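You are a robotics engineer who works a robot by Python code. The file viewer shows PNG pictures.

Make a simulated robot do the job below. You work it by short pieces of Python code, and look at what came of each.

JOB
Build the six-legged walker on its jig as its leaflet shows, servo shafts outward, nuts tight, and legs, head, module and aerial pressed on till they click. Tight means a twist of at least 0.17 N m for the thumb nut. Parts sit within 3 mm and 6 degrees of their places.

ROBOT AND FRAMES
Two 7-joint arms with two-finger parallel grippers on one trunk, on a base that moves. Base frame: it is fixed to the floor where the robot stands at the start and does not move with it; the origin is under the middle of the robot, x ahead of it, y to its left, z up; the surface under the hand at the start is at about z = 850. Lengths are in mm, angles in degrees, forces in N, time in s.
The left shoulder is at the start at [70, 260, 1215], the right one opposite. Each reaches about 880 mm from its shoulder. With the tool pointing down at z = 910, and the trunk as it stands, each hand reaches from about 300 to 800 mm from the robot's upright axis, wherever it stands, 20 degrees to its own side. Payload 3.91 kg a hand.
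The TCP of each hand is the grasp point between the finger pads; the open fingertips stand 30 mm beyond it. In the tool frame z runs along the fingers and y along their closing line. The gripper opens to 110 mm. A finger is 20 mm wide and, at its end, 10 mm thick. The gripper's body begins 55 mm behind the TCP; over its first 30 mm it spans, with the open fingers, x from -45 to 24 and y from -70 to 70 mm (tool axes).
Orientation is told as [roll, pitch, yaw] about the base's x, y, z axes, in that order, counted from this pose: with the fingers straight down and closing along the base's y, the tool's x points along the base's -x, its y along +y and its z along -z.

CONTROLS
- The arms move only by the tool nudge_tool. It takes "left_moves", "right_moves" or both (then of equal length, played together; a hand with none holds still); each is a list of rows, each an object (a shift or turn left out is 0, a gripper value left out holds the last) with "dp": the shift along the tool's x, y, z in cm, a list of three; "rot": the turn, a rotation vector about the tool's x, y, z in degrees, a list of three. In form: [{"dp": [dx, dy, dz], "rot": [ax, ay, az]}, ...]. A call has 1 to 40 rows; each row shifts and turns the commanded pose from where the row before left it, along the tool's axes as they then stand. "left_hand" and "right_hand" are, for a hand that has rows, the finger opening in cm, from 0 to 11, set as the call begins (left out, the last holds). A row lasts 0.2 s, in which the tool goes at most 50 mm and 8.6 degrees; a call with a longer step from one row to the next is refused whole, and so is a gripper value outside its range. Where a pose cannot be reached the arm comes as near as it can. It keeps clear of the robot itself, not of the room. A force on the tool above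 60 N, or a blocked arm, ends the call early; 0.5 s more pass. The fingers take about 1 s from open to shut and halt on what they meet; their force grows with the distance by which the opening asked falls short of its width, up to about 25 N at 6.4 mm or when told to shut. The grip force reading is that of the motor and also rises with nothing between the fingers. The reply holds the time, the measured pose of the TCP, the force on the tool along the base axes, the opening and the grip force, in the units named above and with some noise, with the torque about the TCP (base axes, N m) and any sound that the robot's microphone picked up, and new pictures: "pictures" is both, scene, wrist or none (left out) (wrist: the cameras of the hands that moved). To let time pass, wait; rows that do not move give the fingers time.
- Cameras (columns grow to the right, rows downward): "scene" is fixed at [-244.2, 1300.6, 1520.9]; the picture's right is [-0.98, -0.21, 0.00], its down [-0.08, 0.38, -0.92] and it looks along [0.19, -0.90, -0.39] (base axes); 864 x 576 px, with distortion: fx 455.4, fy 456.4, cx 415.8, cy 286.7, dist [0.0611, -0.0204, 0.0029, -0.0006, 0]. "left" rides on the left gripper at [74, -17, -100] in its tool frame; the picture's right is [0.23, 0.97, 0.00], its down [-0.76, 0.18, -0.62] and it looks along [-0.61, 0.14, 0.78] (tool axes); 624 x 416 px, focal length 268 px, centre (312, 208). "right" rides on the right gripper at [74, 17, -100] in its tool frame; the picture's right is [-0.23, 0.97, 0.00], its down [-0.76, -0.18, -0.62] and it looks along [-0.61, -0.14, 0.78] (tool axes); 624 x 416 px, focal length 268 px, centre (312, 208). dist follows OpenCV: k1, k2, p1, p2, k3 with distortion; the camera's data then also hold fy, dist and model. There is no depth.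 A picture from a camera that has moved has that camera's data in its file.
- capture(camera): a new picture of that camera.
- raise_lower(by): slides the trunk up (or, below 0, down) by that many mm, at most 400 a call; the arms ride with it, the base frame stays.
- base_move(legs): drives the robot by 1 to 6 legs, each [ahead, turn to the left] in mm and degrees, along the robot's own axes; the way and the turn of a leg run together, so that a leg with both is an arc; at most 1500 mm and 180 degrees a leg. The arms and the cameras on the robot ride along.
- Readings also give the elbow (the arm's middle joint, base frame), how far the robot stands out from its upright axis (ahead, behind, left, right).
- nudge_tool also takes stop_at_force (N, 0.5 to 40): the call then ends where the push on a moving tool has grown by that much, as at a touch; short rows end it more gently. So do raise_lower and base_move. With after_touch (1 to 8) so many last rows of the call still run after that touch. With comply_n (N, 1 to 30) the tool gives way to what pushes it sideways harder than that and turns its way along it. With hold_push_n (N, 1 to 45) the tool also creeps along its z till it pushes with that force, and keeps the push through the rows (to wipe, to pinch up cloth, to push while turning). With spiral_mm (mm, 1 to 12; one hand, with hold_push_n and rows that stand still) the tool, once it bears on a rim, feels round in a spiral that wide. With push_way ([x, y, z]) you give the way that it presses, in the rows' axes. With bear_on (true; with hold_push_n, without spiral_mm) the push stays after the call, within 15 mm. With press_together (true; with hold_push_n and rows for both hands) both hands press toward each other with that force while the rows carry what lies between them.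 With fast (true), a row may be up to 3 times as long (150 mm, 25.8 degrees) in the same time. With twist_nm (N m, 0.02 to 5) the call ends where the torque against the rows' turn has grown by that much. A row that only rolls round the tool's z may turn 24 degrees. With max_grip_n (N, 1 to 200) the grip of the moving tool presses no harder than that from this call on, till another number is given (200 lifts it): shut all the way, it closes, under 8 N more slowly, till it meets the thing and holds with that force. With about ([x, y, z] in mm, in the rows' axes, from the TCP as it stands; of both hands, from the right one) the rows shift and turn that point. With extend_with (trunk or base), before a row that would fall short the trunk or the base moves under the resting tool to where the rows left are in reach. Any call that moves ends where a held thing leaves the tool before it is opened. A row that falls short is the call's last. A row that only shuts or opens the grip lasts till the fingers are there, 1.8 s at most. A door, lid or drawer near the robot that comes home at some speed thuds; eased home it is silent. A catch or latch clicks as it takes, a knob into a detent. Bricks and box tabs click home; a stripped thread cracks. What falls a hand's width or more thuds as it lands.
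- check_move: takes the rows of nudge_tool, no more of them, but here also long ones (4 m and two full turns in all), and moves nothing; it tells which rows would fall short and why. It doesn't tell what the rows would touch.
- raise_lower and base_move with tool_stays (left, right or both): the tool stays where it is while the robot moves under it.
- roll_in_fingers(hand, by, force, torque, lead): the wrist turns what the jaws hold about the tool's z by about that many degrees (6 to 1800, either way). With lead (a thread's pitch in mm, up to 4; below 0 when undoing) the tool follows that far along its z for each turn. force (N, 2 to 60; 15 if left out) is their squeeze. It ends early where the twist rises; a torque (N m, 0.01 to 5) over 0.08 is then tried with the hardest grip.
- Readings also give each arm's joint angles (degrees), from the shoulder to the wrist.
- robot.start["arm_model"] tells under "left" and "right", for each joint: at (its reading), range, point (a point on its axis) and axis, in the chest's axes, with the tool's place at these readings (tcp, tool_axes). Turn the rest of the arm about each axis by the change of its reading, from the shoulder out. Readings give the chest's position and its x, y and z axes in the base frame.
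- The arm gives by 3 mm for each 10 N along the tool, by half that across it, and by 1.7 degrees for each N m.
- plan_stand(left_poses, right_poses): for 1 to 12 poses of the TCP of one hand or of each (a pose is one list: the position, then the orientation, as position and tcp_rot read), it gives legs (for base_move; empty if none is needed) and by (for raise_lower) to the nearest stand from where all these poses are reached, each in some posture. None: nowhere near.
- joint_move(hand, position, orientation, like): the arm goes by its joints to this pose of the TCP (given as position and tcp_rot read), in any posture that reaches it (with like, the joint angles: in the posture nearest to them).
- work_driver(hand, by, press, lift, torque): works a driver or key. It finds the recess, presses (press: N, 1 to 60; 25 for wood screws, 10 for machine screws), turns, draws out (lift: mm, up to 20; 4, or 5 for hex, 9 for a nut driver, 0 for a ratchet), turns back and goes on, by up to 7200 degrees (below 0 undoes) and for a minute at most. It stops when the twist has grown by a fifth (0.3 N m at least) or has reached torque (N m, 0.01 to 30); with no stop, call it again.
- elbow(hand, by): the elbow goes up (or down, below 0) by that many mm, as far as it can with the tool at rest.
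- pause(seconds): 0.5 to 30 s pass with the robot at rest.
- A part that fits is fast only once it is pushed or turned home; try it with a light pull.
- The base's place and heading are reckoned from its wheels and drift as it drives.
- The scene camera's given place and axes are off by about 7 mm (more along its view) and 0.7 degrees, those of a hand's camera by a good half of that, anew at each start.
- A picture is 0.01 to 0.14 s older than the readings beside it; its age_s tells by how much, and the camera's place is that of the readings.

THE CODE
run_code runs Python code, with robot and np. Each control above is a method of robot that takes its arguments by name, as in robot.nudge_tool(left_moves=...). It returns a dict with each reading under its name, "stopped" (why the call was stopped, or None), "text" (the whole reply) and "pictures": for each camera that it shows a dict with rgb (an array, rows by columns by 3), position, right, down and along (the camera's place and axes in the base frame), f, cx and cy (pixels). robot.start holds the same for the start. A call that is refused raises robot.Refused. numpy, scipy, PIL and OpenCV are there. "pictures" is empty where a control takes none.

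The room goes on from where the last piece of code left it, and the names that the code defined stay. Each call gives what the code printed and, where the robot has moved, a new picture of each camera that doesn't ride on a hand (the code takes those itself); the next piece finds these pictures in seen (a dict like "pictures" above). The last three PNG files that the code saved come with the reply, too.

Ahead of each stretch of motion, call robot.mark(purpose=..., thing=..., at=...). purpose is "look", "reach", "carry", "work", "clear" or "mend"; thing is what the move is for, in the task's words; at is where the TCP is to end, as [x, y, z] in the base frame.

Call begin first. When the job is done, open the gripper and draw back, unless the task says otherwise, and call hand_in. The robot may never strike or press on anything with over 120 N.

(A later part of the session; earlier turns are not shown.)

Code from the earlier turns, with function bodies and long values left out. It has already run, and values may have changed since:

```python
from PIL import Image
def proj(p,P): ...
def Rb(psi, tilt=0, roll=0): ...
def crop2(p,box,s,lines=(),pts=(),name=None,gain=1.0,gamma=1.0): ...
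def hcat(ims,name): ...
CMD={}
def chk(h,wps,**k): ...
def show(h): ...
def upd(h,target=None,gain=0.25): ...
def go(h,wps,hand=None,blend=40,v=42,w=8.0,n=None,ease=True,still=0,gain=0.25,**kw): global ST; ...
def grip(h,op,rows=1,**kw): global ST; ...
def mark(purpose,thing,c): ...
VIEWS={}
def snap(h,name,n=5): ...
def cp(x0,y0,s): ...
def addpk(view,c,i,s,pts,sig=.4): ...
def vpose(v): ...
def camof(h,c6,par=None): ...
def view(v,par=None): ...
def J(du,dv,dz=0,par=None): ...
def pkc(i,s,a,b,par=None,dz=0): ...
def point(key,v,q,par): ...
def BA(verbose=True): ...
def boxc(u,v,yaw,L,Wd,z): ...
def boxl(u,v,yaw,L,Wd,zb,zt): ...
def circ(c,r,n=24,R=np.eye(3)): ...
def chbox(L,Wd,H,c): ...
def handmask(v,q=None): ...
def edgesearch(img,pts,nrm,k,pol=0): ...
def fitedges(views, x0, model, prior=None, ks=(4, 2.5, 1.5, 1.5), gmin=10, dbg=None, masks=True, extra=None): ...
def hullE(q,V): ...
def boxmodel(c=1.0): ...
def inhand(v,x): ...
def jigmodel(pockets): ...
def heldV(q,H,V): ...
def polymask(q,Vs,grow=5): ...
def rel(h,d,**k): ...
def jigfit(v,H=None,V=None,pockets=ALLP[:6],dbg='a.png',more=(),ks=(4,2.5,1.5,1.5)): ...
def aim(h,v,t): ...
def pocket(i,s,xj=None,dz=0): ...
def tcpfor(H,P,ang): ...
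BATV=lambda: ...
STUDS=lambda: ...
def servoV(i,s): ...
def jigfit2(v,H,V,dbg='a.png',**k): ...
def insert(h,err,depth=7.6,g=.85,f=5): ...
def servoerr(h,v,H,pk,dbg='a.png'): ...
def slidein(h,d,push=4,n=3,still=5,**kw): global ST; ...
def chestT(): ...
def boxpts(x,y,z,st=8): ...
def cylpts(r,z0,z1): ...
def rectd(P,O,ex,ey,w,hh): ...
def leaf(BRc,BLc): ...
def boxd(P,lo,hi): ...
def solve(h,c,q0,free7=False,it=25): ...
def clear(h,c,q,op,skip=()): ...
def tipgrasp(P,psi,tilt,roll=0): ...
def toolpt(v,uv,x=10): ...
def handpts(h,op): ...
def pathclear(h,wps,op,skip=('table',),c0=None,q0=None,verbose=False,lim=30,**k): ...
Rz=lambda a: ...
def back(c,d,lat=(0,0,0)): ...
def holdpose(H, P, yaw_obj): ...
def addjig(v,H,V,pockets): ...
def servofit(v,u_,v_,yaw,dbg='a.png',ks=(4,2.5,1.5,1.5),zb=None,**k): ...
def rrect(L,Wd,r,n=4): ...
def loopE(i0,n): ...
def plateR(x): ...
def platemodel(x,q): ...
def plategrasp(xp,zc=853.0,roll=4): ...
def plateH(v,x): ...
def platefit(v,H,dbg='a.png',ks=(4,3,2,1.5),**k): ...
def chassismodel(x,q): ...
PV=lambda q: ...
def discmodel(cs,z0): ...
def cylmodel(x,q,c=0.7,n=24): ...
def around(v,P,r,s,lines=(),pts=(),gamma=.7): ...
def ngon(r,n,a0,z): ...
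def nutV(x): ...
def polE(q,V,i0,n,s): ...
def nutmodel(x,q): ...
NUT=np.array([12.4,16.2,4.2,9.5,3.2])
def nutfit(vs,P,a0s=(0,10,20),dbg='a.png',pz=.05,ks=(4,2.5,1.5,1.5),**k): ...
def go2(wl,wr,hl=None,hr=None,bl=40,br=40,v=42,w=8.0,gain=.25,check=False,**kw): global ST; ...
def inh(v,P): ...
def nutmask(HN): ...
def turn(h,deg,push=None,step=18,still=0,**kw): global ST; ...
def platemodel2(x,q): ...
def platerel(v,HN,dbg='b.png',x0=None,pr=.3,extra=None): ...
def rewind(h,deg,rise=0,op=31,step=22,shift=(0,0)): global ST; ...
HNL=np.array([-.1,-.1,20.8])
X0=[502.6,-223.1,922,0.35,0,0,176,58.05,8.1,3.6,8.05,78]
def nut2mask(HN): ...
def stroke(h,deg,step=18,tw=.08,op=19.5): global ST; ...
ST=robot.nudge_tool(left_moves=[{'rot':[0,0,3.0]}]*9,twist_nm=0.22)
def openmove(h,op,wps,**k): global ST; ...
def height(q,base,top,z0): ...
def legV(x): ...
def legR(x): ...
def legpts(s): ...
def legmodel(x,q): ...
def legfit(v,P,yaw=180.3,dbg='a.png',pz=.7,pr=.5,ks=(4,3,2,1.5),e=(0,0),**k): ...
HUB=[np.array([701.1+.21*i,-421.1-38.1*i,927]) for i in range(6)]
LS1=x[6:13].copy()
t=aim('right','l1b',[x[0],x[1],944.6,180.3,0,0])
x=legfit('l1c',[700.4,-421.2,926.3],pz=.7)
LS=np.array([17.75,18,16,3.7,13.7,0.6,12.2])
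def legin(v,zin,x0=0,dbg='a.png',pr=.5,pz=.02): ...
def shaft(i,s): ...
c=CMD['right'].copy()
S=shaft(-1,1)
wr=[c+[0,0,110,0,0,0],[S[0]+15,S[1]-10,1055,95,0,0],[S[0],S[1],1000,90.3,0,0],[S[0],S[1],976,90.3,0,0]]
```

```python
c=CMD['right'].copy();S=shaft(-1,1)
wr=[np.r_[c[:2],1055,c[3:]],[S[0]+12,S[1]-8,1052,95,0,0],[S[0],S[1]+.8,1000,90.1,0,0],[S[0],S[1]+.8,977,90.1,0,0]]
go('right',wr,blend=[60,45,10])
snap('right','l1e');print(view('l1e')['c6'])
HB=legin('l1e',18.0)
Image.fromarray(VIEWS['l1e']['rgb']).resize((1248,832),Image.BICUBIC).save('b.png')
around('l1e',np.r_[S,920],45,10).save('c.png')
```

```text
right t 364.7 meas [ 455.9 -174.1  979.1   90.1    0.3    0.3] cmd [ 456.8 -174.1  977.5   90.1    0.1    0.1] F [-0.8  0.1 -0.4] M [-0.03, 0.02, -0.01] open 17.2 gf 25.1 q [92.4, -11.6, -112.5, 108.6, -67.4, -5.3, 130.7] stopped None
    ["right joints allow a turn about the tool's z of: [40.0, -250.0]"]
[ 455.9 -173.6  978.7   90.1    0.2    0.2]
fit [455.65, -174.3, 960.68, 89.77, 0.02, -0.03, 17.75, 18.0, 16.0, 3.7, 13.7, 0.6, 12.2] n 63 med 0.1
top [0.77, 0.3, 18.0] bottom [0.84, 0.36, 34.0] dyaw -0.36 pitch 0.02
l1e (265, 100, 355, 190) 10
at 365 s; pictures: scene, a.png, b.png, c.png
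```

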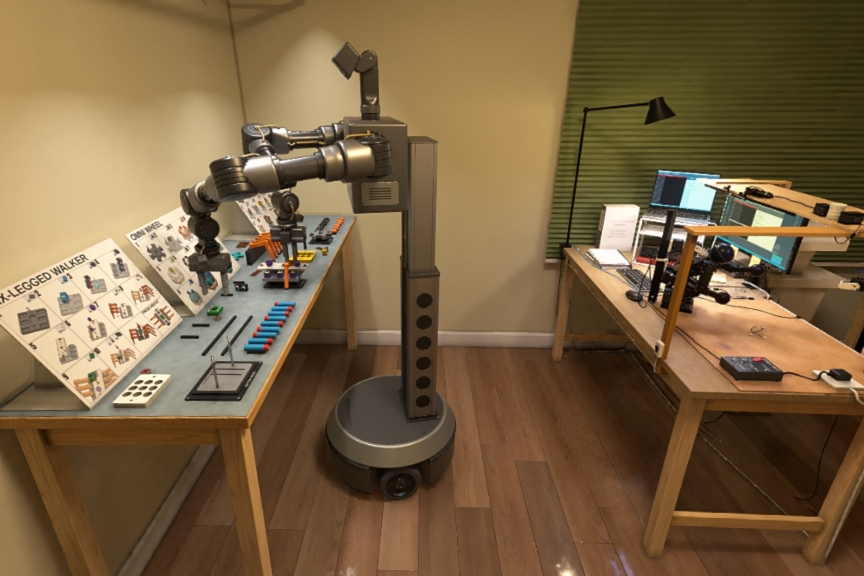

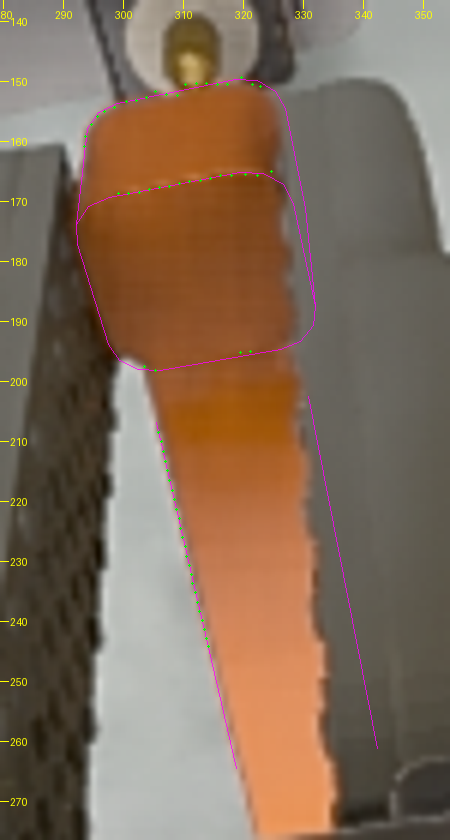

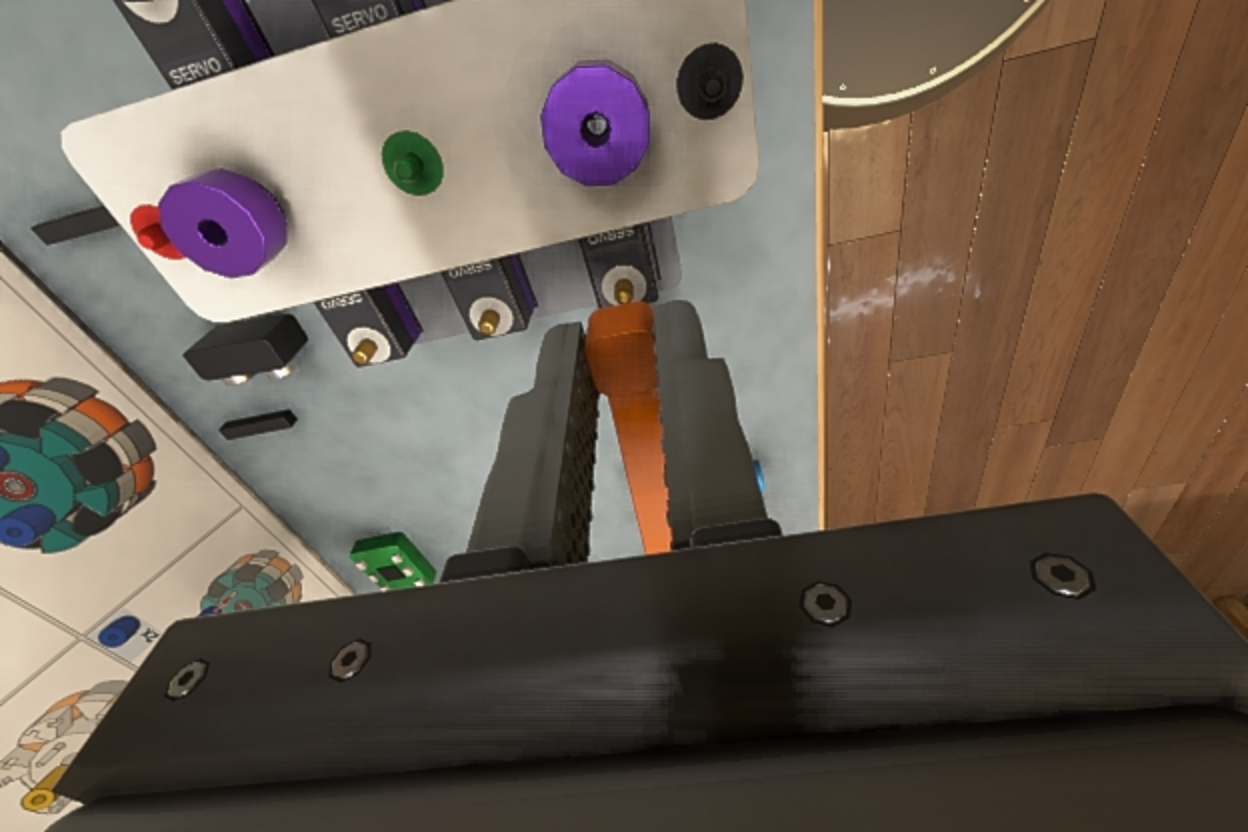

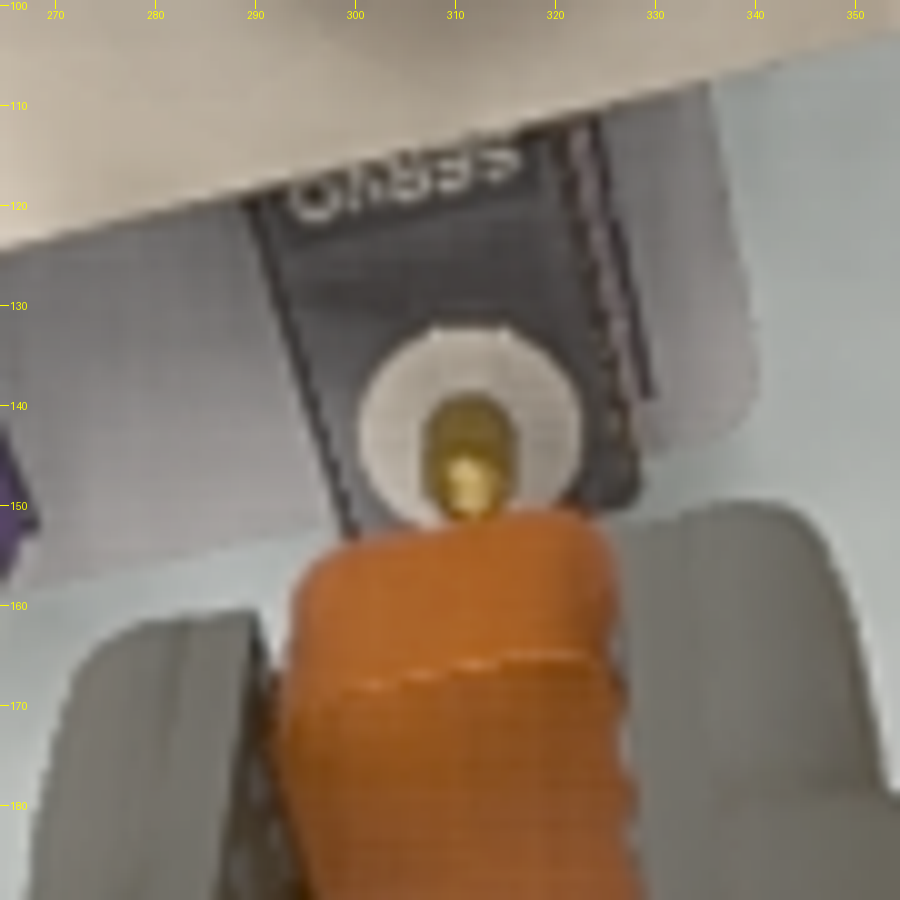

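```python
import io,contextlib
def quiet(f,*a,**k):
    with contextlib.redirect_stdout(io.StringIO()): return f(*a,**k)
def onedisc(x,q):
    V=np.array(circ(x[:3],x[3],20))[:-1]
    if q is None:return V,None
    return V,polE(q,V,0,20,-1)
def nutsmask(v,q,zs=41):
    return polymask(q,[nutV(np.r_[0,0,0,0,NUT])+J(s*50,0,zs) for s in(-1,1)],grow=9)
def legmask(v,q):
    c6=q['c6'];R=Rb(*c6[3:]);V=np.array([[x,y,z] for x in(-40,10.5) for y in(-9,9) for z in(10,34.5)])@R.T+c6[:3]
    return polymask(q,[V],grow=3)
PV={};RAYS={}
for v in ['nb12','na4','na5','na6','na7','na8','na9','na10','na12','l1e']:
    ex=(lambda v,q:nutsmask(v,q)|(legmask(v,q) if v[0]=='l' else nutmask(HNL)(v,q)))
    xp=quiet(platerel,v,None,dbg=None,x0=X0,pr=.15,extra=ex);PV[v]=xp;q=view(v);print(v,xp[:6].round(2))
    Rp=Rz(xp[3])
    for i in(-1,0,1):
        for s in(-1,1):
            P=xp[:3]+Rp@[45*i-.3,48.7*s,-5]
            uv=proj(q,np.array(circ(P,8,8)))
            if uv.min()<2 or uv[:,0].max()>621 or uv[:,1].max()>413:continue
            m=handmask(v,q)|ex(v,q)
            if m[uv[:,1].astype(int),uv[:,0].astype(int)].mean()>.4:continue
            x=quiet(fitedges,[v],np.r_[P,7.1],onedisc,[5,5,.01,.2],ks=(4,2.5,1.5),extra=ex,gmin=20)
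            o=Rp.T@(q['position']-xp[:3]);d=Rp.T@(x[:3]-q['position']);d/=np.linalg.norm(d)
            RAYS.setdefault((i,s),[]).append((v,o,d,x[3]))
SH={}
for k,L in sorted(RAYS.items()):
    A=np.zeros((3,3));b=np.zeros(3)
    for v,o,d,r in L: M=np.eye(3)-np.outer(d,d);A+=M;b+=M@o
    X=np.linalg.lstsq(A,b,rcond=None)[0];SH[k]=X
    print(k,X.round(2).tolist(),[(v,round(np.linalg.norm((np.eye(3)-np.outer(d,d))@(X-o)),2),round(r,2)) for v,o,d,r in L])
```

```text
nb12 [ 503.  -222.6  921.2    1.    -0.1   -0.3]
na4 [ 502.6 -222.3  921.9    1.1   -0.8    0.1]
na5 [ 503.6 -223.2  921.8    1.    -0.7    0.1]
na6 [ 502.2 -223.7  921.6    0.3   -0.6   -0. ]
na7 [ 503.  -222.3  922.5    0.7   -0.3   -0.5]
na8 [ 502.5 -222.6  922.2    0.7    0.    -0.3]
na9 [ 502.6 -223.3  921.9    0.3    0.6    0.1]
na10 [ 502.7 -223.4  922.4   -0.1    0.1    0. ]
na12 [ 502.3 -222.6  921.6    0.8    0.1   -0. ]
l1e [ 502.1 -223.2  921.7    0.8    0.1    0.1]
(-1, -1) [-43.27, -49.65, 4.23] [('nb12', np.float64(0.0), np.float64(7.04))]
(-1, 1) [-45.16, 49.53, -6.34] [('na6', np.float64(0.16), np.float64(7.02)), ('na7', np.float64(0.16), np.float64(6.99)), ('na8', np.float64(0.11), np.float64(7.04)), ('l1e', np.float64(0.06), np.float64(7.05))]
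(0, -1) [-0.99, -48.37, -5.74] [('na4', np.float64(0.08), np.float64(6.97)), ('na5', np.float64(0.12), np.float64(6.97)), ('na12', np.float64(0.21), np.float64(7.02))]
(0, 1) [-0.44, 49.26, -5.7] [('nb12', np.float64(0.23), np.float64(7.02)), ('na4', np.float64(0.14), np.float64(7.01)), ('na5', np.float64(0.14), np.float64(7.0)), ('na6', np.float64(0.12), np.float64(6.99)), ('na7', np.float64(0.22), np.float64(7.0)), ('na8', np.float64(0.13), np.float64(7.05)), ('na9', np.float64(0.3), np.float64(7.09)), ('l1e', np.float64(0.09), np.float64(7.03))]
(1, -1) [44.6, -48.71, -5.13] [('na4', np.float64(0.15), np.float64(7.05)), ('na5', np.float64(0.14), np.float64(7.02)), ('na6', np.float64(0.21), np.float64(7.03)), ('na7', np.float64(0.41), np.float64(7.01)), ('na8', np.float64(0.57), np.float64(7.0)), ('na10', np.float64(0.47), np.float64(7.01)), ('na12', np.float64(0.4), np.float64(7.04))]
(1, 1) [44.54, 49.52, -5.42] [('nb12', np.float64(0.71), np.float64(7.02)), ('na4', np.float64(0.38), np.float64(7.04)), ('na5', np.float64(0.36), np.float64(7.06)), ('na6', np.float64(0.15), np.float64(7.04)), ('na9', np.float64(0.51), np.float64(7.02)), ('na10', np.float64(0.24), np.float64(6.95)), ('na12', np.float64(0.25), np.float64(7.13)), ('l1e', np.float64(0.58), np.float64(7.01))]
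at 365 s; pictures: none, as the robot has not moved
```

```python
PL=[]
def placedmask(v,q):
    Vs=[]
    for i,s in PL:
        Vs.append(np.array([J(45*i+x,s*(49+y),z) for x in(-9.5,9.5) for y in(-9.5,9.5) for z in(19,36)]))
        Vs.append(np.array([J(45*i+x,s*(49+y),z) for x in(-7.5,7.5) for y,z in((9,19),(9,36),(62,30),(62,52))]))
    return polymask(q,Vs,grow=5) if Vs else np.zeros((416,624),bool)
def shafterr(v,i,s,HB,dbg='a.png',held=True):
    ex=(lambda v,q:nutsmask(v,q)|legmask(v,q)|placedmask(v,q))
    xp=quiet(platerel,v,None,dbg='b.png',x0=X0,pr=.1,extra=ex);q=view(v)
    P=xp[:3]+Rz(xp[3])@[45*i-.4,49*s+.4,-5.7]
    x=quiet(fitedges,[v],np.r_[P,7.03],onedisc,[3,3,.01,.02],ks=(3,2,1.5),extra=ex,gmin=15,dbg=dbg)
    c6=q['c6'];Hh=c6[:3]+Rb(*c6[3:])@HB
    print('plate',xp[:6].round(2).tolist(),'disc',x[:3].round(2).tolist(),'pred',P.round(2).tolist(),'hub-disc',(Hh-x[:3]).round(2).tolist(),'hub-pred',(Hh-P).round(2).tolist())
    return Hh-x[:3],Hh-P
HB=np.array([.82,.1,34])
e,e2=shafterr('l1e',-1,1,HB)
```

```text
plate [502.15, -223.17, 921.73, 0.76, 0.11, 0.05] disc [456.3, -174.64, 916.03] pred [456.09, -174.38, 916.03] hub-disc [-0.39, 0.36, 28.65] hub-pred [-0.18, 0.1, 28.65]
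at 365 s; pictures: b.png, a.png
```

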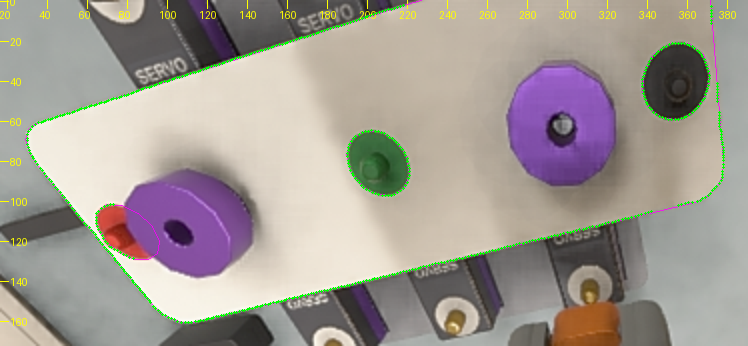

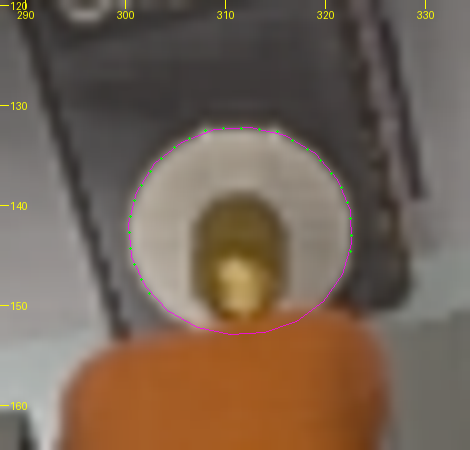

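```python
c=CMD['right'].copy()
go('right',[c+[-.1,0,-30,0,0,0]],v=4.5,stop_at_force=4,still=1,gain=0)
snap('right','l1f');print(view('l1f')['c6'])
legin('l1f',18.0,dbg='c.png')
def hubrel(v,i,s,HB):
    ex=(lambda v,q:nutsmask(v,q)|legmask(v,q)|placedmask(v,q))
    xp=quiet(platerel,v,None,dbg=None,x0=X0,pr=.1,extra=ex);q=view(v)
    P=xp[:3]+Rz(xp[3])@[45*i-.4,49*s+.4,-5.7];c6=q['c6'];Hh=c6[:3]+Rb(*c6[3:])@HB
    print('plate',xp[:6].round(2).tolist(),'hub-pred',(Hh-P).round(2).tolist());return Hh-P
hubrel('l1f',-1,1,HB)
```

```text
right t 367.0 meas [ 456.9 -173.3  951.7   90.2    0.3    0.2] cmd [ 456.9 -173.3  951.7   90.2    0.3    0.2] F [-0.5 -1.6 -2.4] M [0.0, 0.07, 0.01] open 17.2 gf 24.9 q [88.9, -11.9, -115.0, 105.8, -66.2, -7.8, 128.3] stopped stopped in row 9 (right hand): the force on the tool changed by as much as was asked; the commanded pose now lies on the row's line, as far along as the tool got
    ["right joints allow a turn about the tool's z of: [40.0, -310.0]", 'heard: snap', "stopped in row 9 (right hand): the force on the tool changed by as much as was asked; the commanded pose now lies on the row's line, as far along as the tool got"]
[ 456.2 -173.2  951.6   90.2    0.3    0.2]
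fit [456.13, -174.34, 933.6, 90.73, -2.11, 0.01, 17.75, 18.0, 16.0, 3.7, 13.69, 0.6, 12.2] n 62 med 0.06
top [1.22, 0.1, 17.99] bottom [0.72, 0.16, 33.99] dyaw 0.5 pitch -2.11
plate [502.29, -222.4, 922.47, 0.72, 0.01, -0.04] hub-pred [-0.1, -0.28, 0.83]
at 367 s; pictures: scene, c.png
```

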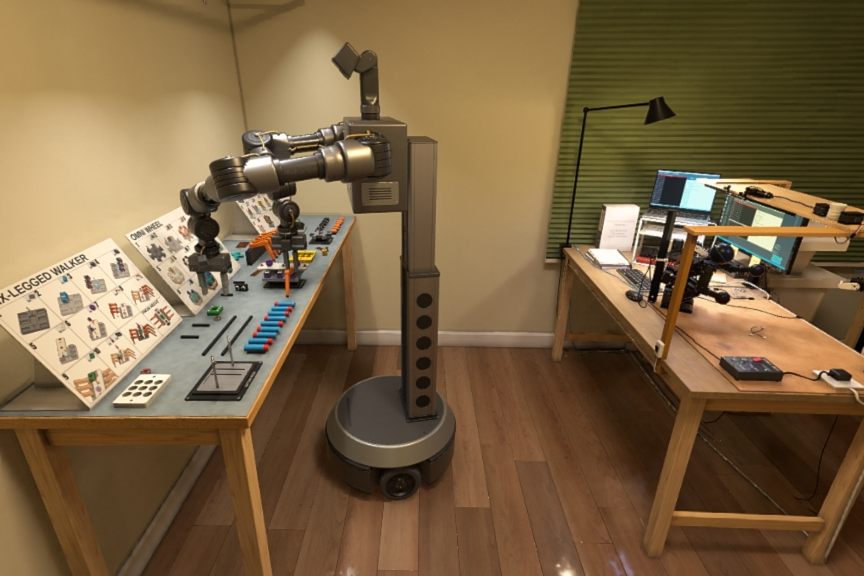

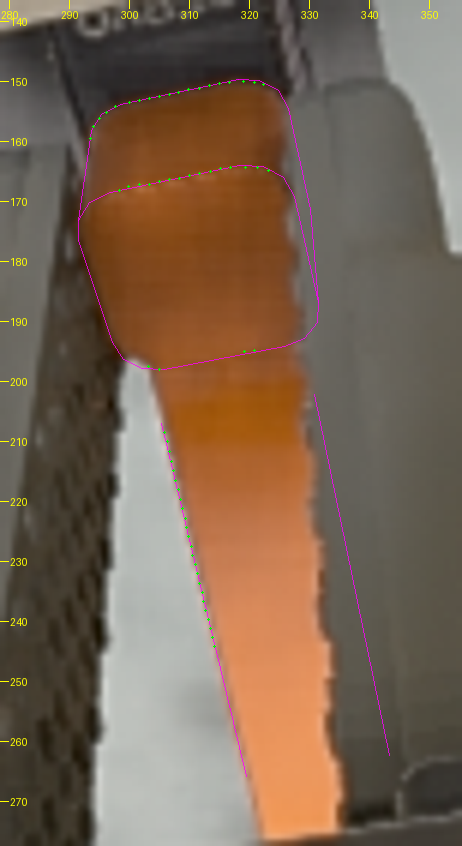

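```python
def press(h,f=10,n=3,**kw):
    global ST
    way=Rb(*CMD[h][3:]).T@np.array([0,0,-1.])
    if abs(way[2])<.999: kw['push_way']=[float(x) for x in way]
    ST=robot.nudge_tool(**{h+'_moves':[{'dp':[0,0,0]}]*n},hold_push_n=f,**kw);upd(h);show(h)
def pull(h,f=4,d=3.0):
    c=CMD[h].copy();go(h,[c+[0,0,d,0,0,0]],n=3,ease=False,stop_at_force=f,gain=0)
mark('work','left leg',CMD['right'])
press('right',10)
snap('right','l1g');hubrel('l1g',-1,1,HB);legin('l1g',18.0,dbg=None)
```

```text
right t 367.9 meas [ 457.2 -174.1  949.6   90.2   -0.1    0.2] cmd [ 457.2 -174.1  949.6   90.2   -0.1    0.2] F [-0.2  0.4 12.3] M [-0.18, 0.09, 0.0] open 17.2 gf 24.7 q [88.8, -12.2, -115.0, 105.2, -66.5, -7.4, 128.1] stopped None
    ["right joints allow a turn about the tool's z of: [40.0, -310.0]"]
plate [502.87, -223.79, 921.4, 0.65, 0.02, -0.66] hub-pred [-0.06, -0.23, 0.2]
fit [456.76, -175.47, 931.9, 90.51, -1.43, -0.01, 17.75, 18.0, 16.0, 3.7, 13.7, 0.6, 12.2] n 61 med 0.06
top [1.18, 0.15, 18.0] bottom [0.75, 0.2, 34.0] dyaw 0.34 pitch -1.43
at 368 s; pictures: scene
```

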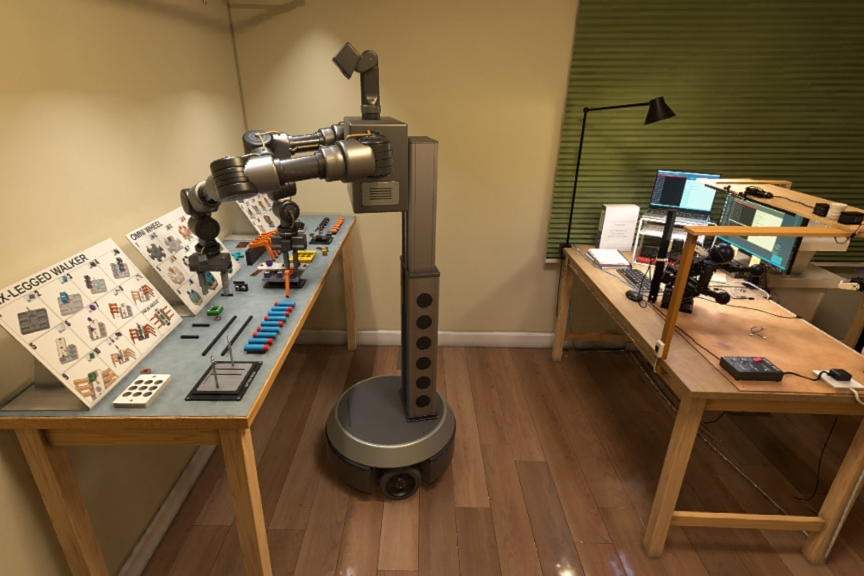

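```python
c=CMD['right'].copy()
go('right',[c+[0,0,2.2,0,0,0]],n=2,ease=False,still=2,gain=0)
snap('right','l1h');hubrel('l1h',-1,1,HB);legin('l1h',18.0,dbg=None)
print(ST['right_mean force'])
```

```text
right t 368.7 meas [ 456.9 -174.3  949.8   90.2    0.1    0.3] cmd [ 457.2 -174.1  951.8   90.2   -0.1    0.2] F [ 1.9 -1.   3.2] M [-0.01, -0.01, 0.01] open 17.2 gf 25.6 q [88.8, -12.1, -114.9, 105.5, -66.5, -7.8, 128.3] stopped None
    ["right joints allow a turn about the tool's z of: [40.0, -310.0]"]
plate [502.3, -223.09, 921.98, 0.64, 0.08, -0.39] hub-pred [-0.16, -0.17, 0.48]
fit [456.11, -174.75, 932.76, 90.57, -1.6, -0.05, 17.75, 18.0, 16.0, 3.7, 13.7, 0.6, 12.2] n 63 med 0.08
top [1.19, 0.13, 18.0] bottom [0.76, 0.18, 33.99] dyaw 0.39 pitch -1.6
[1.19, -0.29, 3.38]
at 369 s; pictures: scene
```

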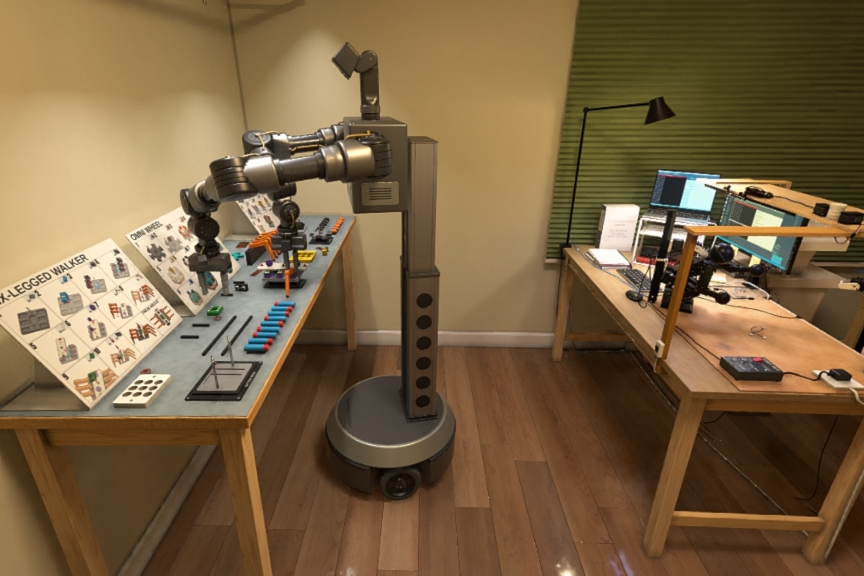

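```python
c=CMD['right'].copy()
go('right',[c+[0,0,2.0,0,0,0]],n=2,ease=False,still=2,gain=0)
snap('right','l1i');hubrel('l1i',-1,1,HB);legin('l1i',18.0,dbg=None)
print(ST['right_mean force'])
```

```text
right t 369.6 meas [ 456.9 -174.5  950.    90.2    0.4    0.2] cmd [ 457.2 -174.1  953.8   90.2   -0.1    0.2] F [ 2.  -0.7 -3. ] M [0.14, -0.03, 0.01] open 17.2 gf 25.7 q [88.8, -12.0, -114.8, 105.8, -66.5, -7.9, 128.4] stopped None
    ["right joints allow a turn about the tool's z of: [40.0, -310.0]"]
plate [502.5, -223.34, 922.52, 0.65, 0.09, -0.19] hub-pred [-0.25, -0.1, 0.64]
fit [456.25, -174.98, 933.46, 90.67, -1.7, -0.01, 17.75, 18.0, 16.0, 3.7, 13.7, 0.6, 12.2] n 57 med 0.06
top [1.19, 0.08, 18.0] bottom [0.75, 0.14, 33.99] dyaw 0.47 pitch -1.7
[1.9, -0.12, -1.85]
at 370 s; pictures: scene
```

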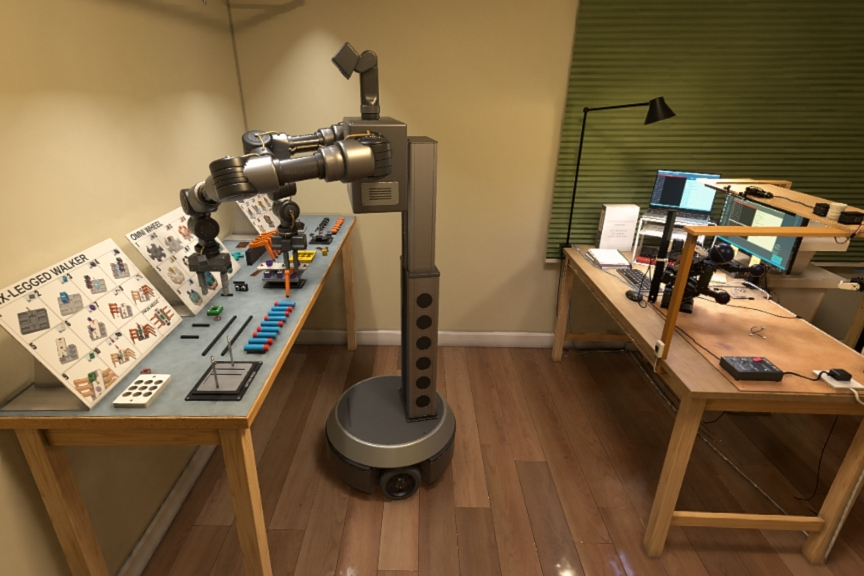

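```python
PL.append((-1,1))
upd('right');CMD['right'][2]+=.7
HUB=[np.array([700.4+.21*i,-421.3-38.05*i,926.3]) for i in range(6)]
def toleg(i,name,what):
    c=CMD['right'].copy();t=np.r_[HUB[i]+[0,0,38],180.3,0,0]
    wr=[np.r_[c[:2],1010,c[3],0,0],t+[0,0,46,0,0,0],t]
    r=chk('right',wr,blend=[32,34])
    if 'every row' not in r['text']:return
    mark('reach',what,t-[0,0,19.5,0,0,0])
    openmove('right',26,wr,blend=[32,34])
    snap('right',name);print(view(name)['c6'])
    x=legfit(name,HUB[i],pz=.02,pr=.05);return x
x=toleg(1,'l2a','left leg')
```

```text
16 every row is in reach
right t 373.7 meas [ 699.1 -458.8  967.1  180.     0.3   -0.1] cmd [ 700.2 -459.2  965.   180.2    0.1   -0. ] F [ 0.9 -0.3 -0.9] M [0.01, 0.01, 0.01] open 26.6 gf 0.1 q [97.0, 32.9, -125.5, 96.7, -58.2, 2.5, -15.3] stopped None
    ["right joints allow a turn about the tool's z of: [190.0, -160.0]"]
[ 699.5 -458.4  966.5  180.1    0.2   -0.1]
fit [701.36, -459.36, 926.3, 179.94, 0.0, -0.01, 17.75, 18.0, 16.0, 3.7, 13.52, 0.6, 12.2] n 162 med 0.14
at 374 s; pictures: scene, a.png
```

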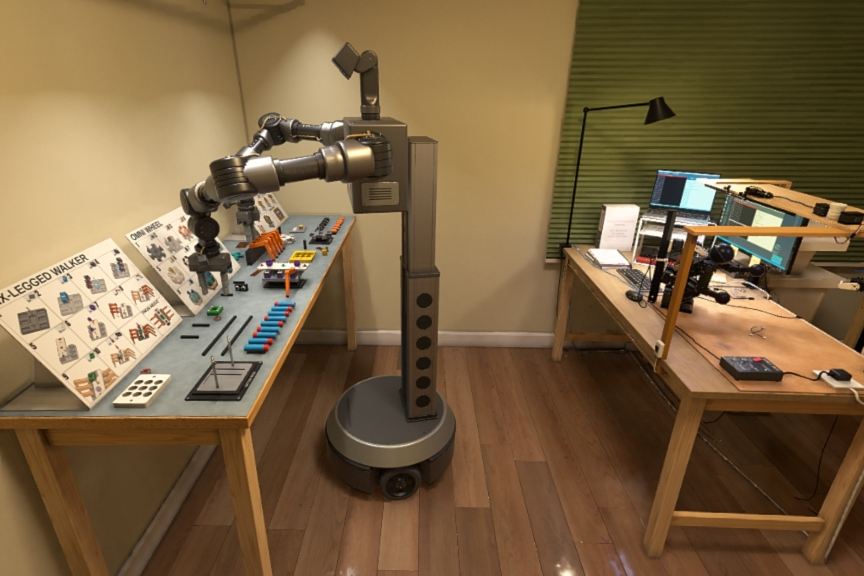

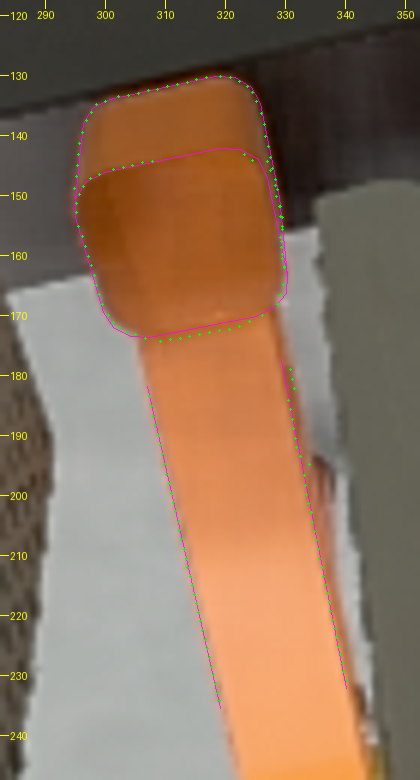

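```python
def takeleg(x,va,name):
    global ZIN,HB
    t=np.r_[x[0]-.3,x[1],944.6,180.2,0,0];e=t-view(va)['c6'];t[:3]=CMD['right'][:3]+e[:3]*[.6,.6,1]+[0,0,.5*(view(va)['c6'][2]-CMD['right'][2])]
    go('right',[t],v=8,stop_at_force=6,gain=0)
    if ST['stopped']:return False
    grip('right',0)
    snap('right',name);c6=view(name)['c6'];print(c6);ZIN=c6[2]-926.3
    HB=legin(name,ZIN);HB[1]=.1
    return 16<ST['right_opening']<18.5
def carryleg(i,s,name,what):
    c=CMD['right'].copy();psi=90.4 if s>0 else 270.4
    S=np.array([502.3,-222.7,0])+Rz(.6)@[45*i-.4,49*s+.1,0];off=Rb(psi)@HB;S=S[:2]-off[:2]
    d=S-c[:2];d/=np.linalg.norm(d)
    wr=[np.r_[c[:2],1055,c[3:]],[*(S-12*d),1052,psi+5*s,0,0],[*S,1000,psi,0,0],[*S,941.5+HB[2],psi,0,0]]
    r=chk('right',wr,blend=[60,45,10])
    if 'every row' not in r['text']:return None,None
    mark('carry',what,[*S,916.3+HB[2]])
    go('right',wr,blend=[60,45,10])
    snap('right',name);print(view(name)['c6']);legin(name,ZIN,x0=HB[0],dbg='c.png')
    return shafterr(name,i,s,HB)
if takeleg(x,'l2a','l2c'): e,e2=carryleg(0,1,'l2e','left leg')
```

```text
right t 375.1 meas [ 699.2 -459.7  945.9  180.     0.2   -0.1] cmd [ 701.2 -459.8  943.8  180.2    0.     0. ] F [-0.2 -0.2  0.5] M [0.01, -0.02, 0.01] open 26.6 gf 0.1 q [94.4, 32.5, -125.8, 94.7, -56.6, 1.2, -16.5] stopped None
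    ["right joints allow a turn about the tool's z of: [190.0, -160.0]"]
right t 375.6 meas [ 699.  -459.5  945.9  180.    -0.2   -0.3] cmd [ 701.2 -459.8  943.8  180.2    0.     0. ] F [-0.8  0.1  0.1] M [-0.01, 0.06, 0.02] open 17.4 gf 25.6 q [94.4, 32.6, -125.8, 95.1, -56.5, 0.6, -16.3] stopped None
    ["right joints allow a turn about the tool's z of: [190.0, -160.0]"]
[ 699.3 -459.9  944.8  180.1   -0.1   -0.1]
fit [700.72, -460.02, 926.3, 180.26, -0.17, 0.03, 17.76, 18.0, 16.0, 3.7, 13.7, 0.6, 12.2] n 72 med 0.11
top [1.38, 0.1, 18.47] bottom [1.29, 0.06, 34.47] dyaw 0.19 pitch -0.17
17 every row is in reach
right t 379.4 meas [ 500.  -169.8  974.2   90.2   -0.    -0. ] cmd [ 501.1 -171.7  975.5   90.4    0.     0. ] F [-0.1  0.4 -0.5] M [0.0, -0.05, 0.03] open 17.4 gf 25.1 q [91.6, -8.8, -113.3, 101.2, -66.7, -2.8, 121.0] stopped None
    ["right joints allow a turn about the tool's z of: [50.0, -240.0]"]
[ 500.1 -170.8  974.6   90.3   -0.     0. ]
fit [499.87, -172.14, 956.15, 90.13, -0.11, 0.0, 17.75, 18.0, 16.0, 3.7, 13.7, 0.6, 12.2] n 65 med 0.08
top [1.33, 0.24, 18.47] bottom [1.29, 0.25, 34.47] dyaw -0.14 pitch -0.11
plate [502.17, -223.07, 923.19, 0.8, 0.48, 0.09] disc [501.03, -173.92, 917.49] pred [501.07, -173.68, 917.49] hub-disc [-1.01, 1.81, 22.66] hub-pred [-1.05, 1.57, 22.66]
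at 379 s; pictures: scene, c.png, b.png, a.png
```

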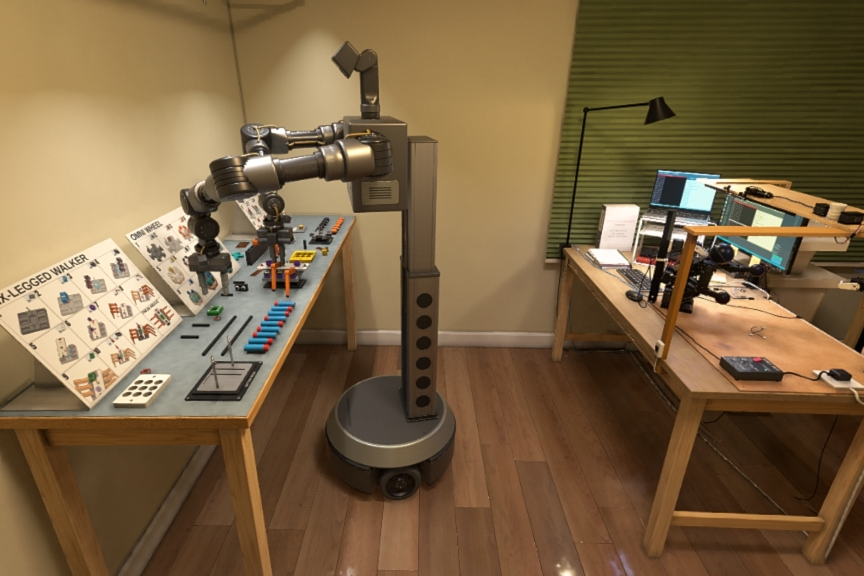

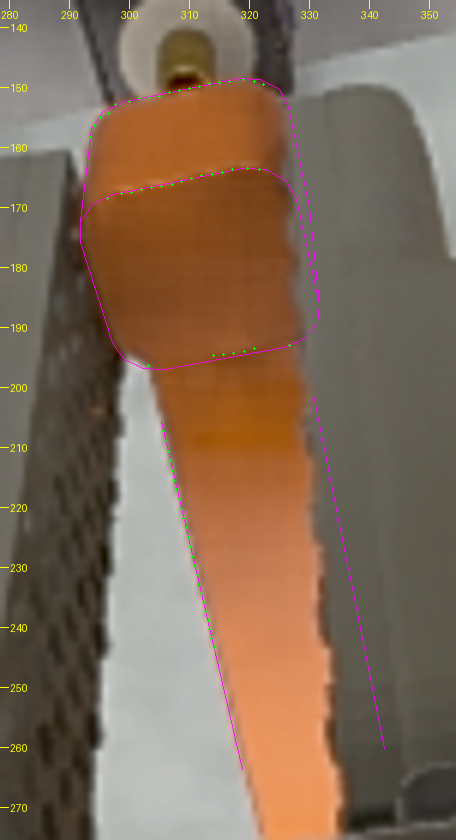

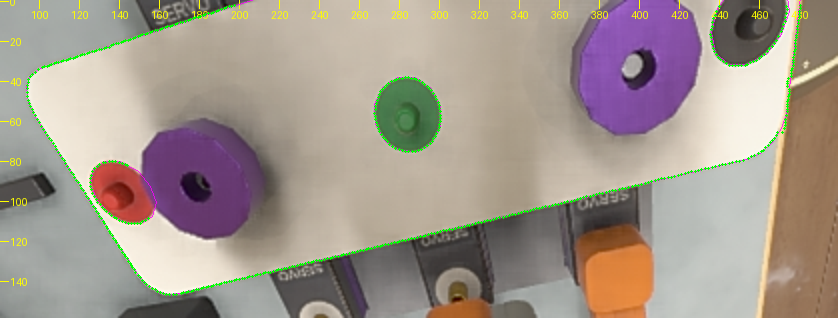

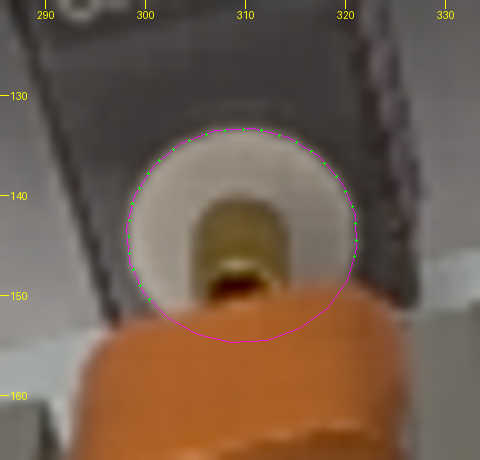

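```python
def seat(h,e,va,what,f=9,free=10,over=3.5,g=.85):
    c=CMD[h].copy();lag=(view(va)['c6']-c)[:3]
    d=-(g*e[:2]-.45*lag[:2]);a=c+np.r_[d,-max(e[2]-free-2,.5),0,0,0];b=c+np.r_[d,-e[2]-over+.5*lag[2],0,0,0]
    mark('work',what,b+[0,0,over,0,0,0]);print('shift',d.round(2))
    go(h,[a,b],blend=2,v=4.2,ease=False,stop_at_force=f,gain=0)
    return 'snap' in ST['text'] or 'click' in ST['text']
ok=seat('right',(e+e2)/2,'l2e','left leg');print(ok)
snap('right','l2f');hubrel('l2f',0,1,HB);legin('l2f',ZIN,x0=HB[0],dbg='c.png')
```

```text
shift [ 0.4 -1. ]
right t 381.7 meas [ 501.7 -172.6  951.2   90.3   -0.1    0. ] cmd [ 501.7 -172.6  951.2   90.3   -0.1    0. ] F [ 0.3 -0.2  0.3] M [-0.01, 0.04, 0.0] open 17.4 gf 24.9 q [89.0, -9.0, -115.0, 99.0, -65.7, -4.7, 119.0] stopped stopped in row 7 (right hand): the force on the tool changed by as much as was asked; the commanded pose now lies on the row's line, as far along as the tool got
    ["right joints allow a turn about the tool's z of: [50.0, -300.0]", 'heard: snap', "stopped in row 7 (right hand): the force on the tool changed by as much as was asked; the commanded pose now lies on the row's line, as far along as the tool got"]
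True
plate [502.33, -223.0, 922.25, 0.69, 0.12, 0.01] hub-pred [-0.17, -0.21, 0.58]
fit [501.09, -173.76, 933.13, 90.15, 0.29, -0.03, 17.75, 18.0, 16.0, 3.7, 13.7, 0.6, 12.2] n 63 med 0.05
top [1.26, 0.17, 18.47] bottom [1.31, 0.16, 34.47] dyaw -0.15 pitch 0.29
at 382 s; pictures: scene, c.png
```

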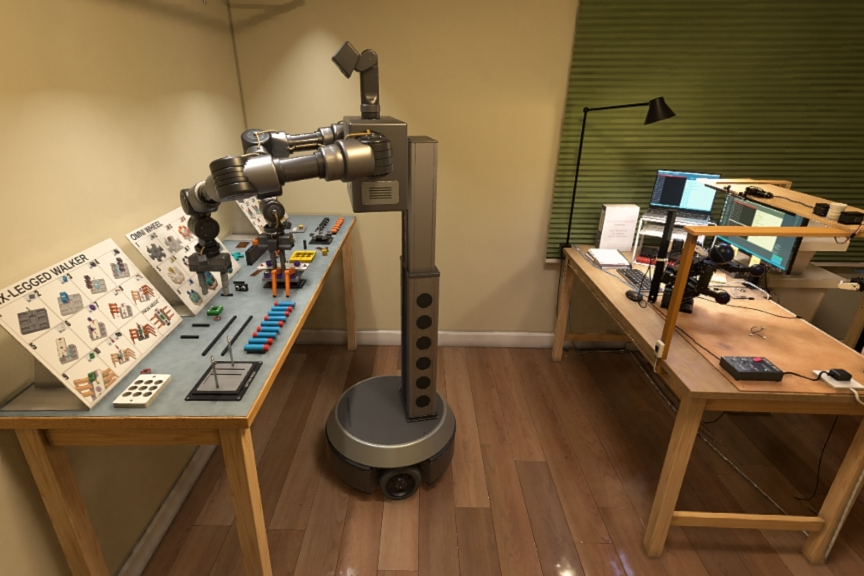

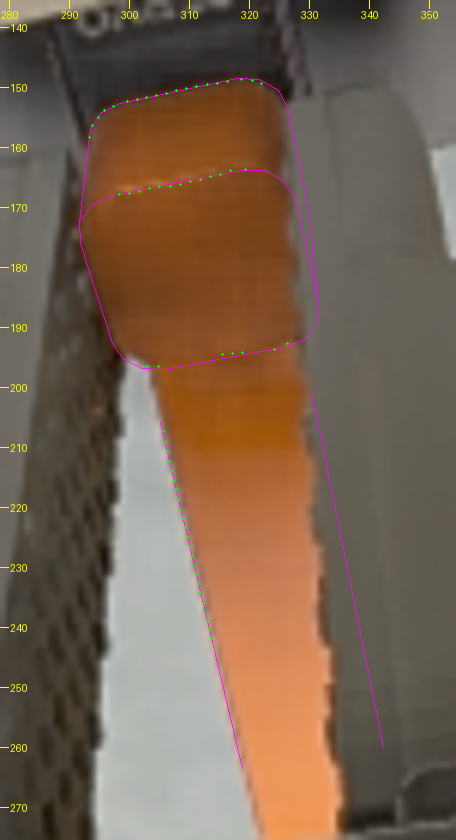

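```python
def tug(h,d=1.6):
    c=CMD[h].copy();go(h,[c+[0,0,d,0,0,0]],n=1,ease=False,still=2,gain=0);F=ST[h+'_mean force'][2];print('pull',F);return F
F=tug('right')
snap('right','l2g');r=hubrel('l2g',0,1,HB)
if F<-1.5 and r[2]<1.3:
    PL.append((0,1));x=toleg(2,'l3a','left leg')
```

```text
right t 382.3 meas [ 501.7 -172.7  951.2   90.3   -0.    -0.1] cmd [ 501.7 -172.6  952.8   90.3   -0.1    0. ] F [ 0.2 -1.  -2.2] M [0.06, 0.02, 0.0] open 17.4 gf 24.9 q [89.0, -8.9, -115.0, 99.1, -65.7, -4.7, 119.0] stopped None
    ["right joints allow a turn about the tool's z of: [50.0, -300.0]"]
pull -2.38
plate [502.31, -223.03, 922.76, 0.68, 0.14, 0.04] hub-pred [-0.18, -0.21, 0.65]
16 every row is in reach
right t 387.2 meas [ 700.2 -497.1  966.6  180.    -0.3   -0.1] cmd [ 700.7 -497.3  964.9  180.2   -0.1   -0. ] F [-0.6 -0.1  0.7] M [0.01, 0.01, -0.01] open 26.0 gf 0.0 q [97.0, 38.3, -126.4, 97.7, -57.5, 1.1, -19.8] stopped None
    ["right joints allow a turn about the tool's z of: [200.0, -160.0]"]
[ 699.8 -497.6  966.4  180.1   -0.2   -0.1]
fit [701.68, -496.82, 926.3, 179.99, -0.0, -0.01, 17.76, 17.99, 16.0, 3.7, 13.46, 0.6, 12.2] n 166 med 0.15
at 387 s; pictures: scene, a.png
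```

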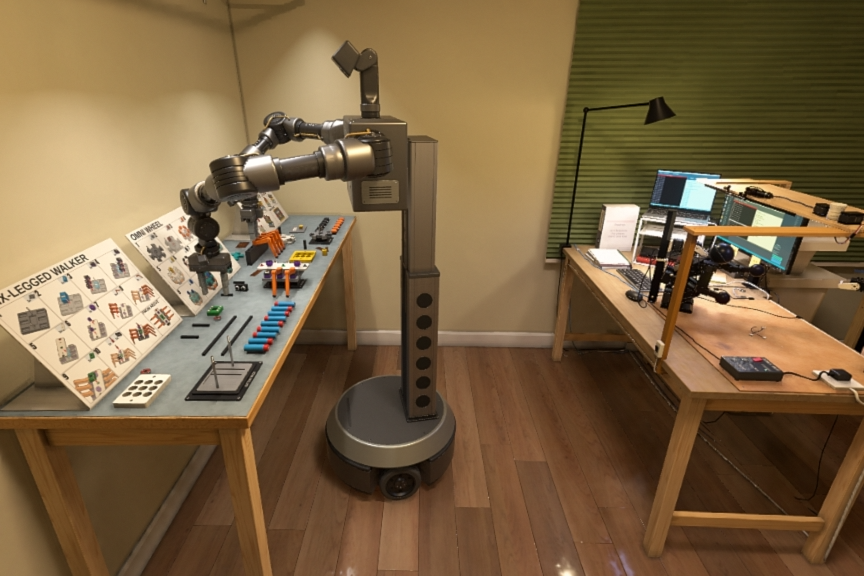

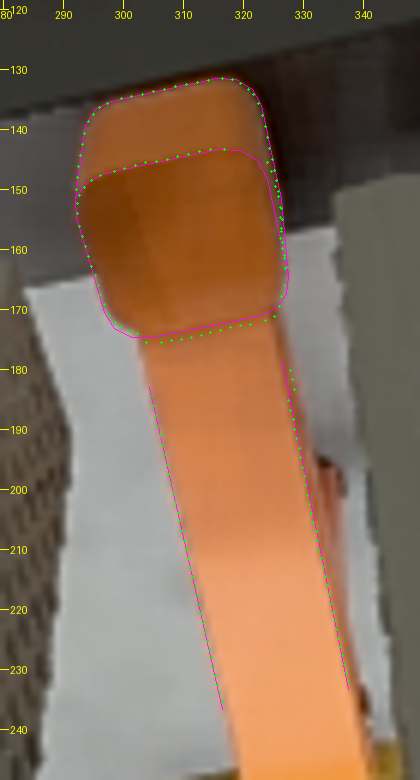

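```python
if takeleg(x,'l3a','l3c'): e,e2=carryleg(1,1,'l3e','left leg')
```

```text
right t 388.6 meas [ 701.1 -498.3  945.3  180.    -0.3   -0.1] cmd [ 701.6 -496.8  943.8  180.2    0.     0. ] F [ 0.1 -0.   0. ] M [0.05, -0.01, 0.0] open 26.0 gf 0.0 q [94.2, 37.4, -126.5, 95.3, -55.9, 0.1, -20.9] stopped None
    ["right joints allow a turn about the tool's z of: [200.0, -150.0]"]
right t 389.1 meas [ 699.9 -497.9  946.4  180.    -0.3   -0.1] cmd [ 701.6 -496.8  943.8  180.2    0.     0. ] F [ 0.4 -0.5  0.7] M [-0.04, 0.01, 0.02] open 17.3 gf 25.5 q [94.2, 37.4, -126.5, 95.5, -55.9, 0.0, -20.8] stopped None
    ["right joints allow a turn about the tool's z of: [200.0, -150.0]"]
[ 700.1 -497.4  945.6  180.1   -0.2   -0. ]
fit [700.85, -497.47, 926.3, 180.25, -0.09, 0.02, 17.75, 18.0, 16.0, 3.7, 13.7, 0.6, 12.2] n 72 med 0.06
top [0.74, 0.06, 19.3] bottom [0.67, 0.05, 35.3] dyaw 0.2 pitch -0.09
17 every row is in reach
right t 393.0 meas [ 546.1 -171.5  976.7   90.2   -0.    -0. ] cmd [ 546.4 -172.2  976.8   90.4    0.     0. ] F [ 0.4  0.1 -0.4] M [-0.01, -0.02, -0.03] open 17.3 gf 25.1 q [93.8, -6.4, -114.4, 95.6, -65.0, 1.4, 113.3] stopped None
    ["right joints allow a turn about the tool's z of: [60.0, -300.0]"]
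[ 545.9 -171.6  976.8   90.3   -0.     0. ]
fit [545.74, -172.22, 957.52, 90.2, -0.12, 0.0, 17.75, 18.0, 16.0, 3.7, 13.7, 0.6, 12.2] n 65 med 0.07
top [0.59, 0.17, 19.29] bottom [0.55, 0.19, 35.29] dyaw -0.09 pitch -0.12
plate [502.11, -222.81, 922.45, 0.53, 0.2, -0.02] disc [545.94, -172.61, 916.75] pred [546.26, -173.0, 916.75] hub-disc [-0.12, 0.3, 24.77] hub-pred [-0.44, 0.7, 24.77]
at 393 s; pictures: scene, c.png, b.png, a.png
```

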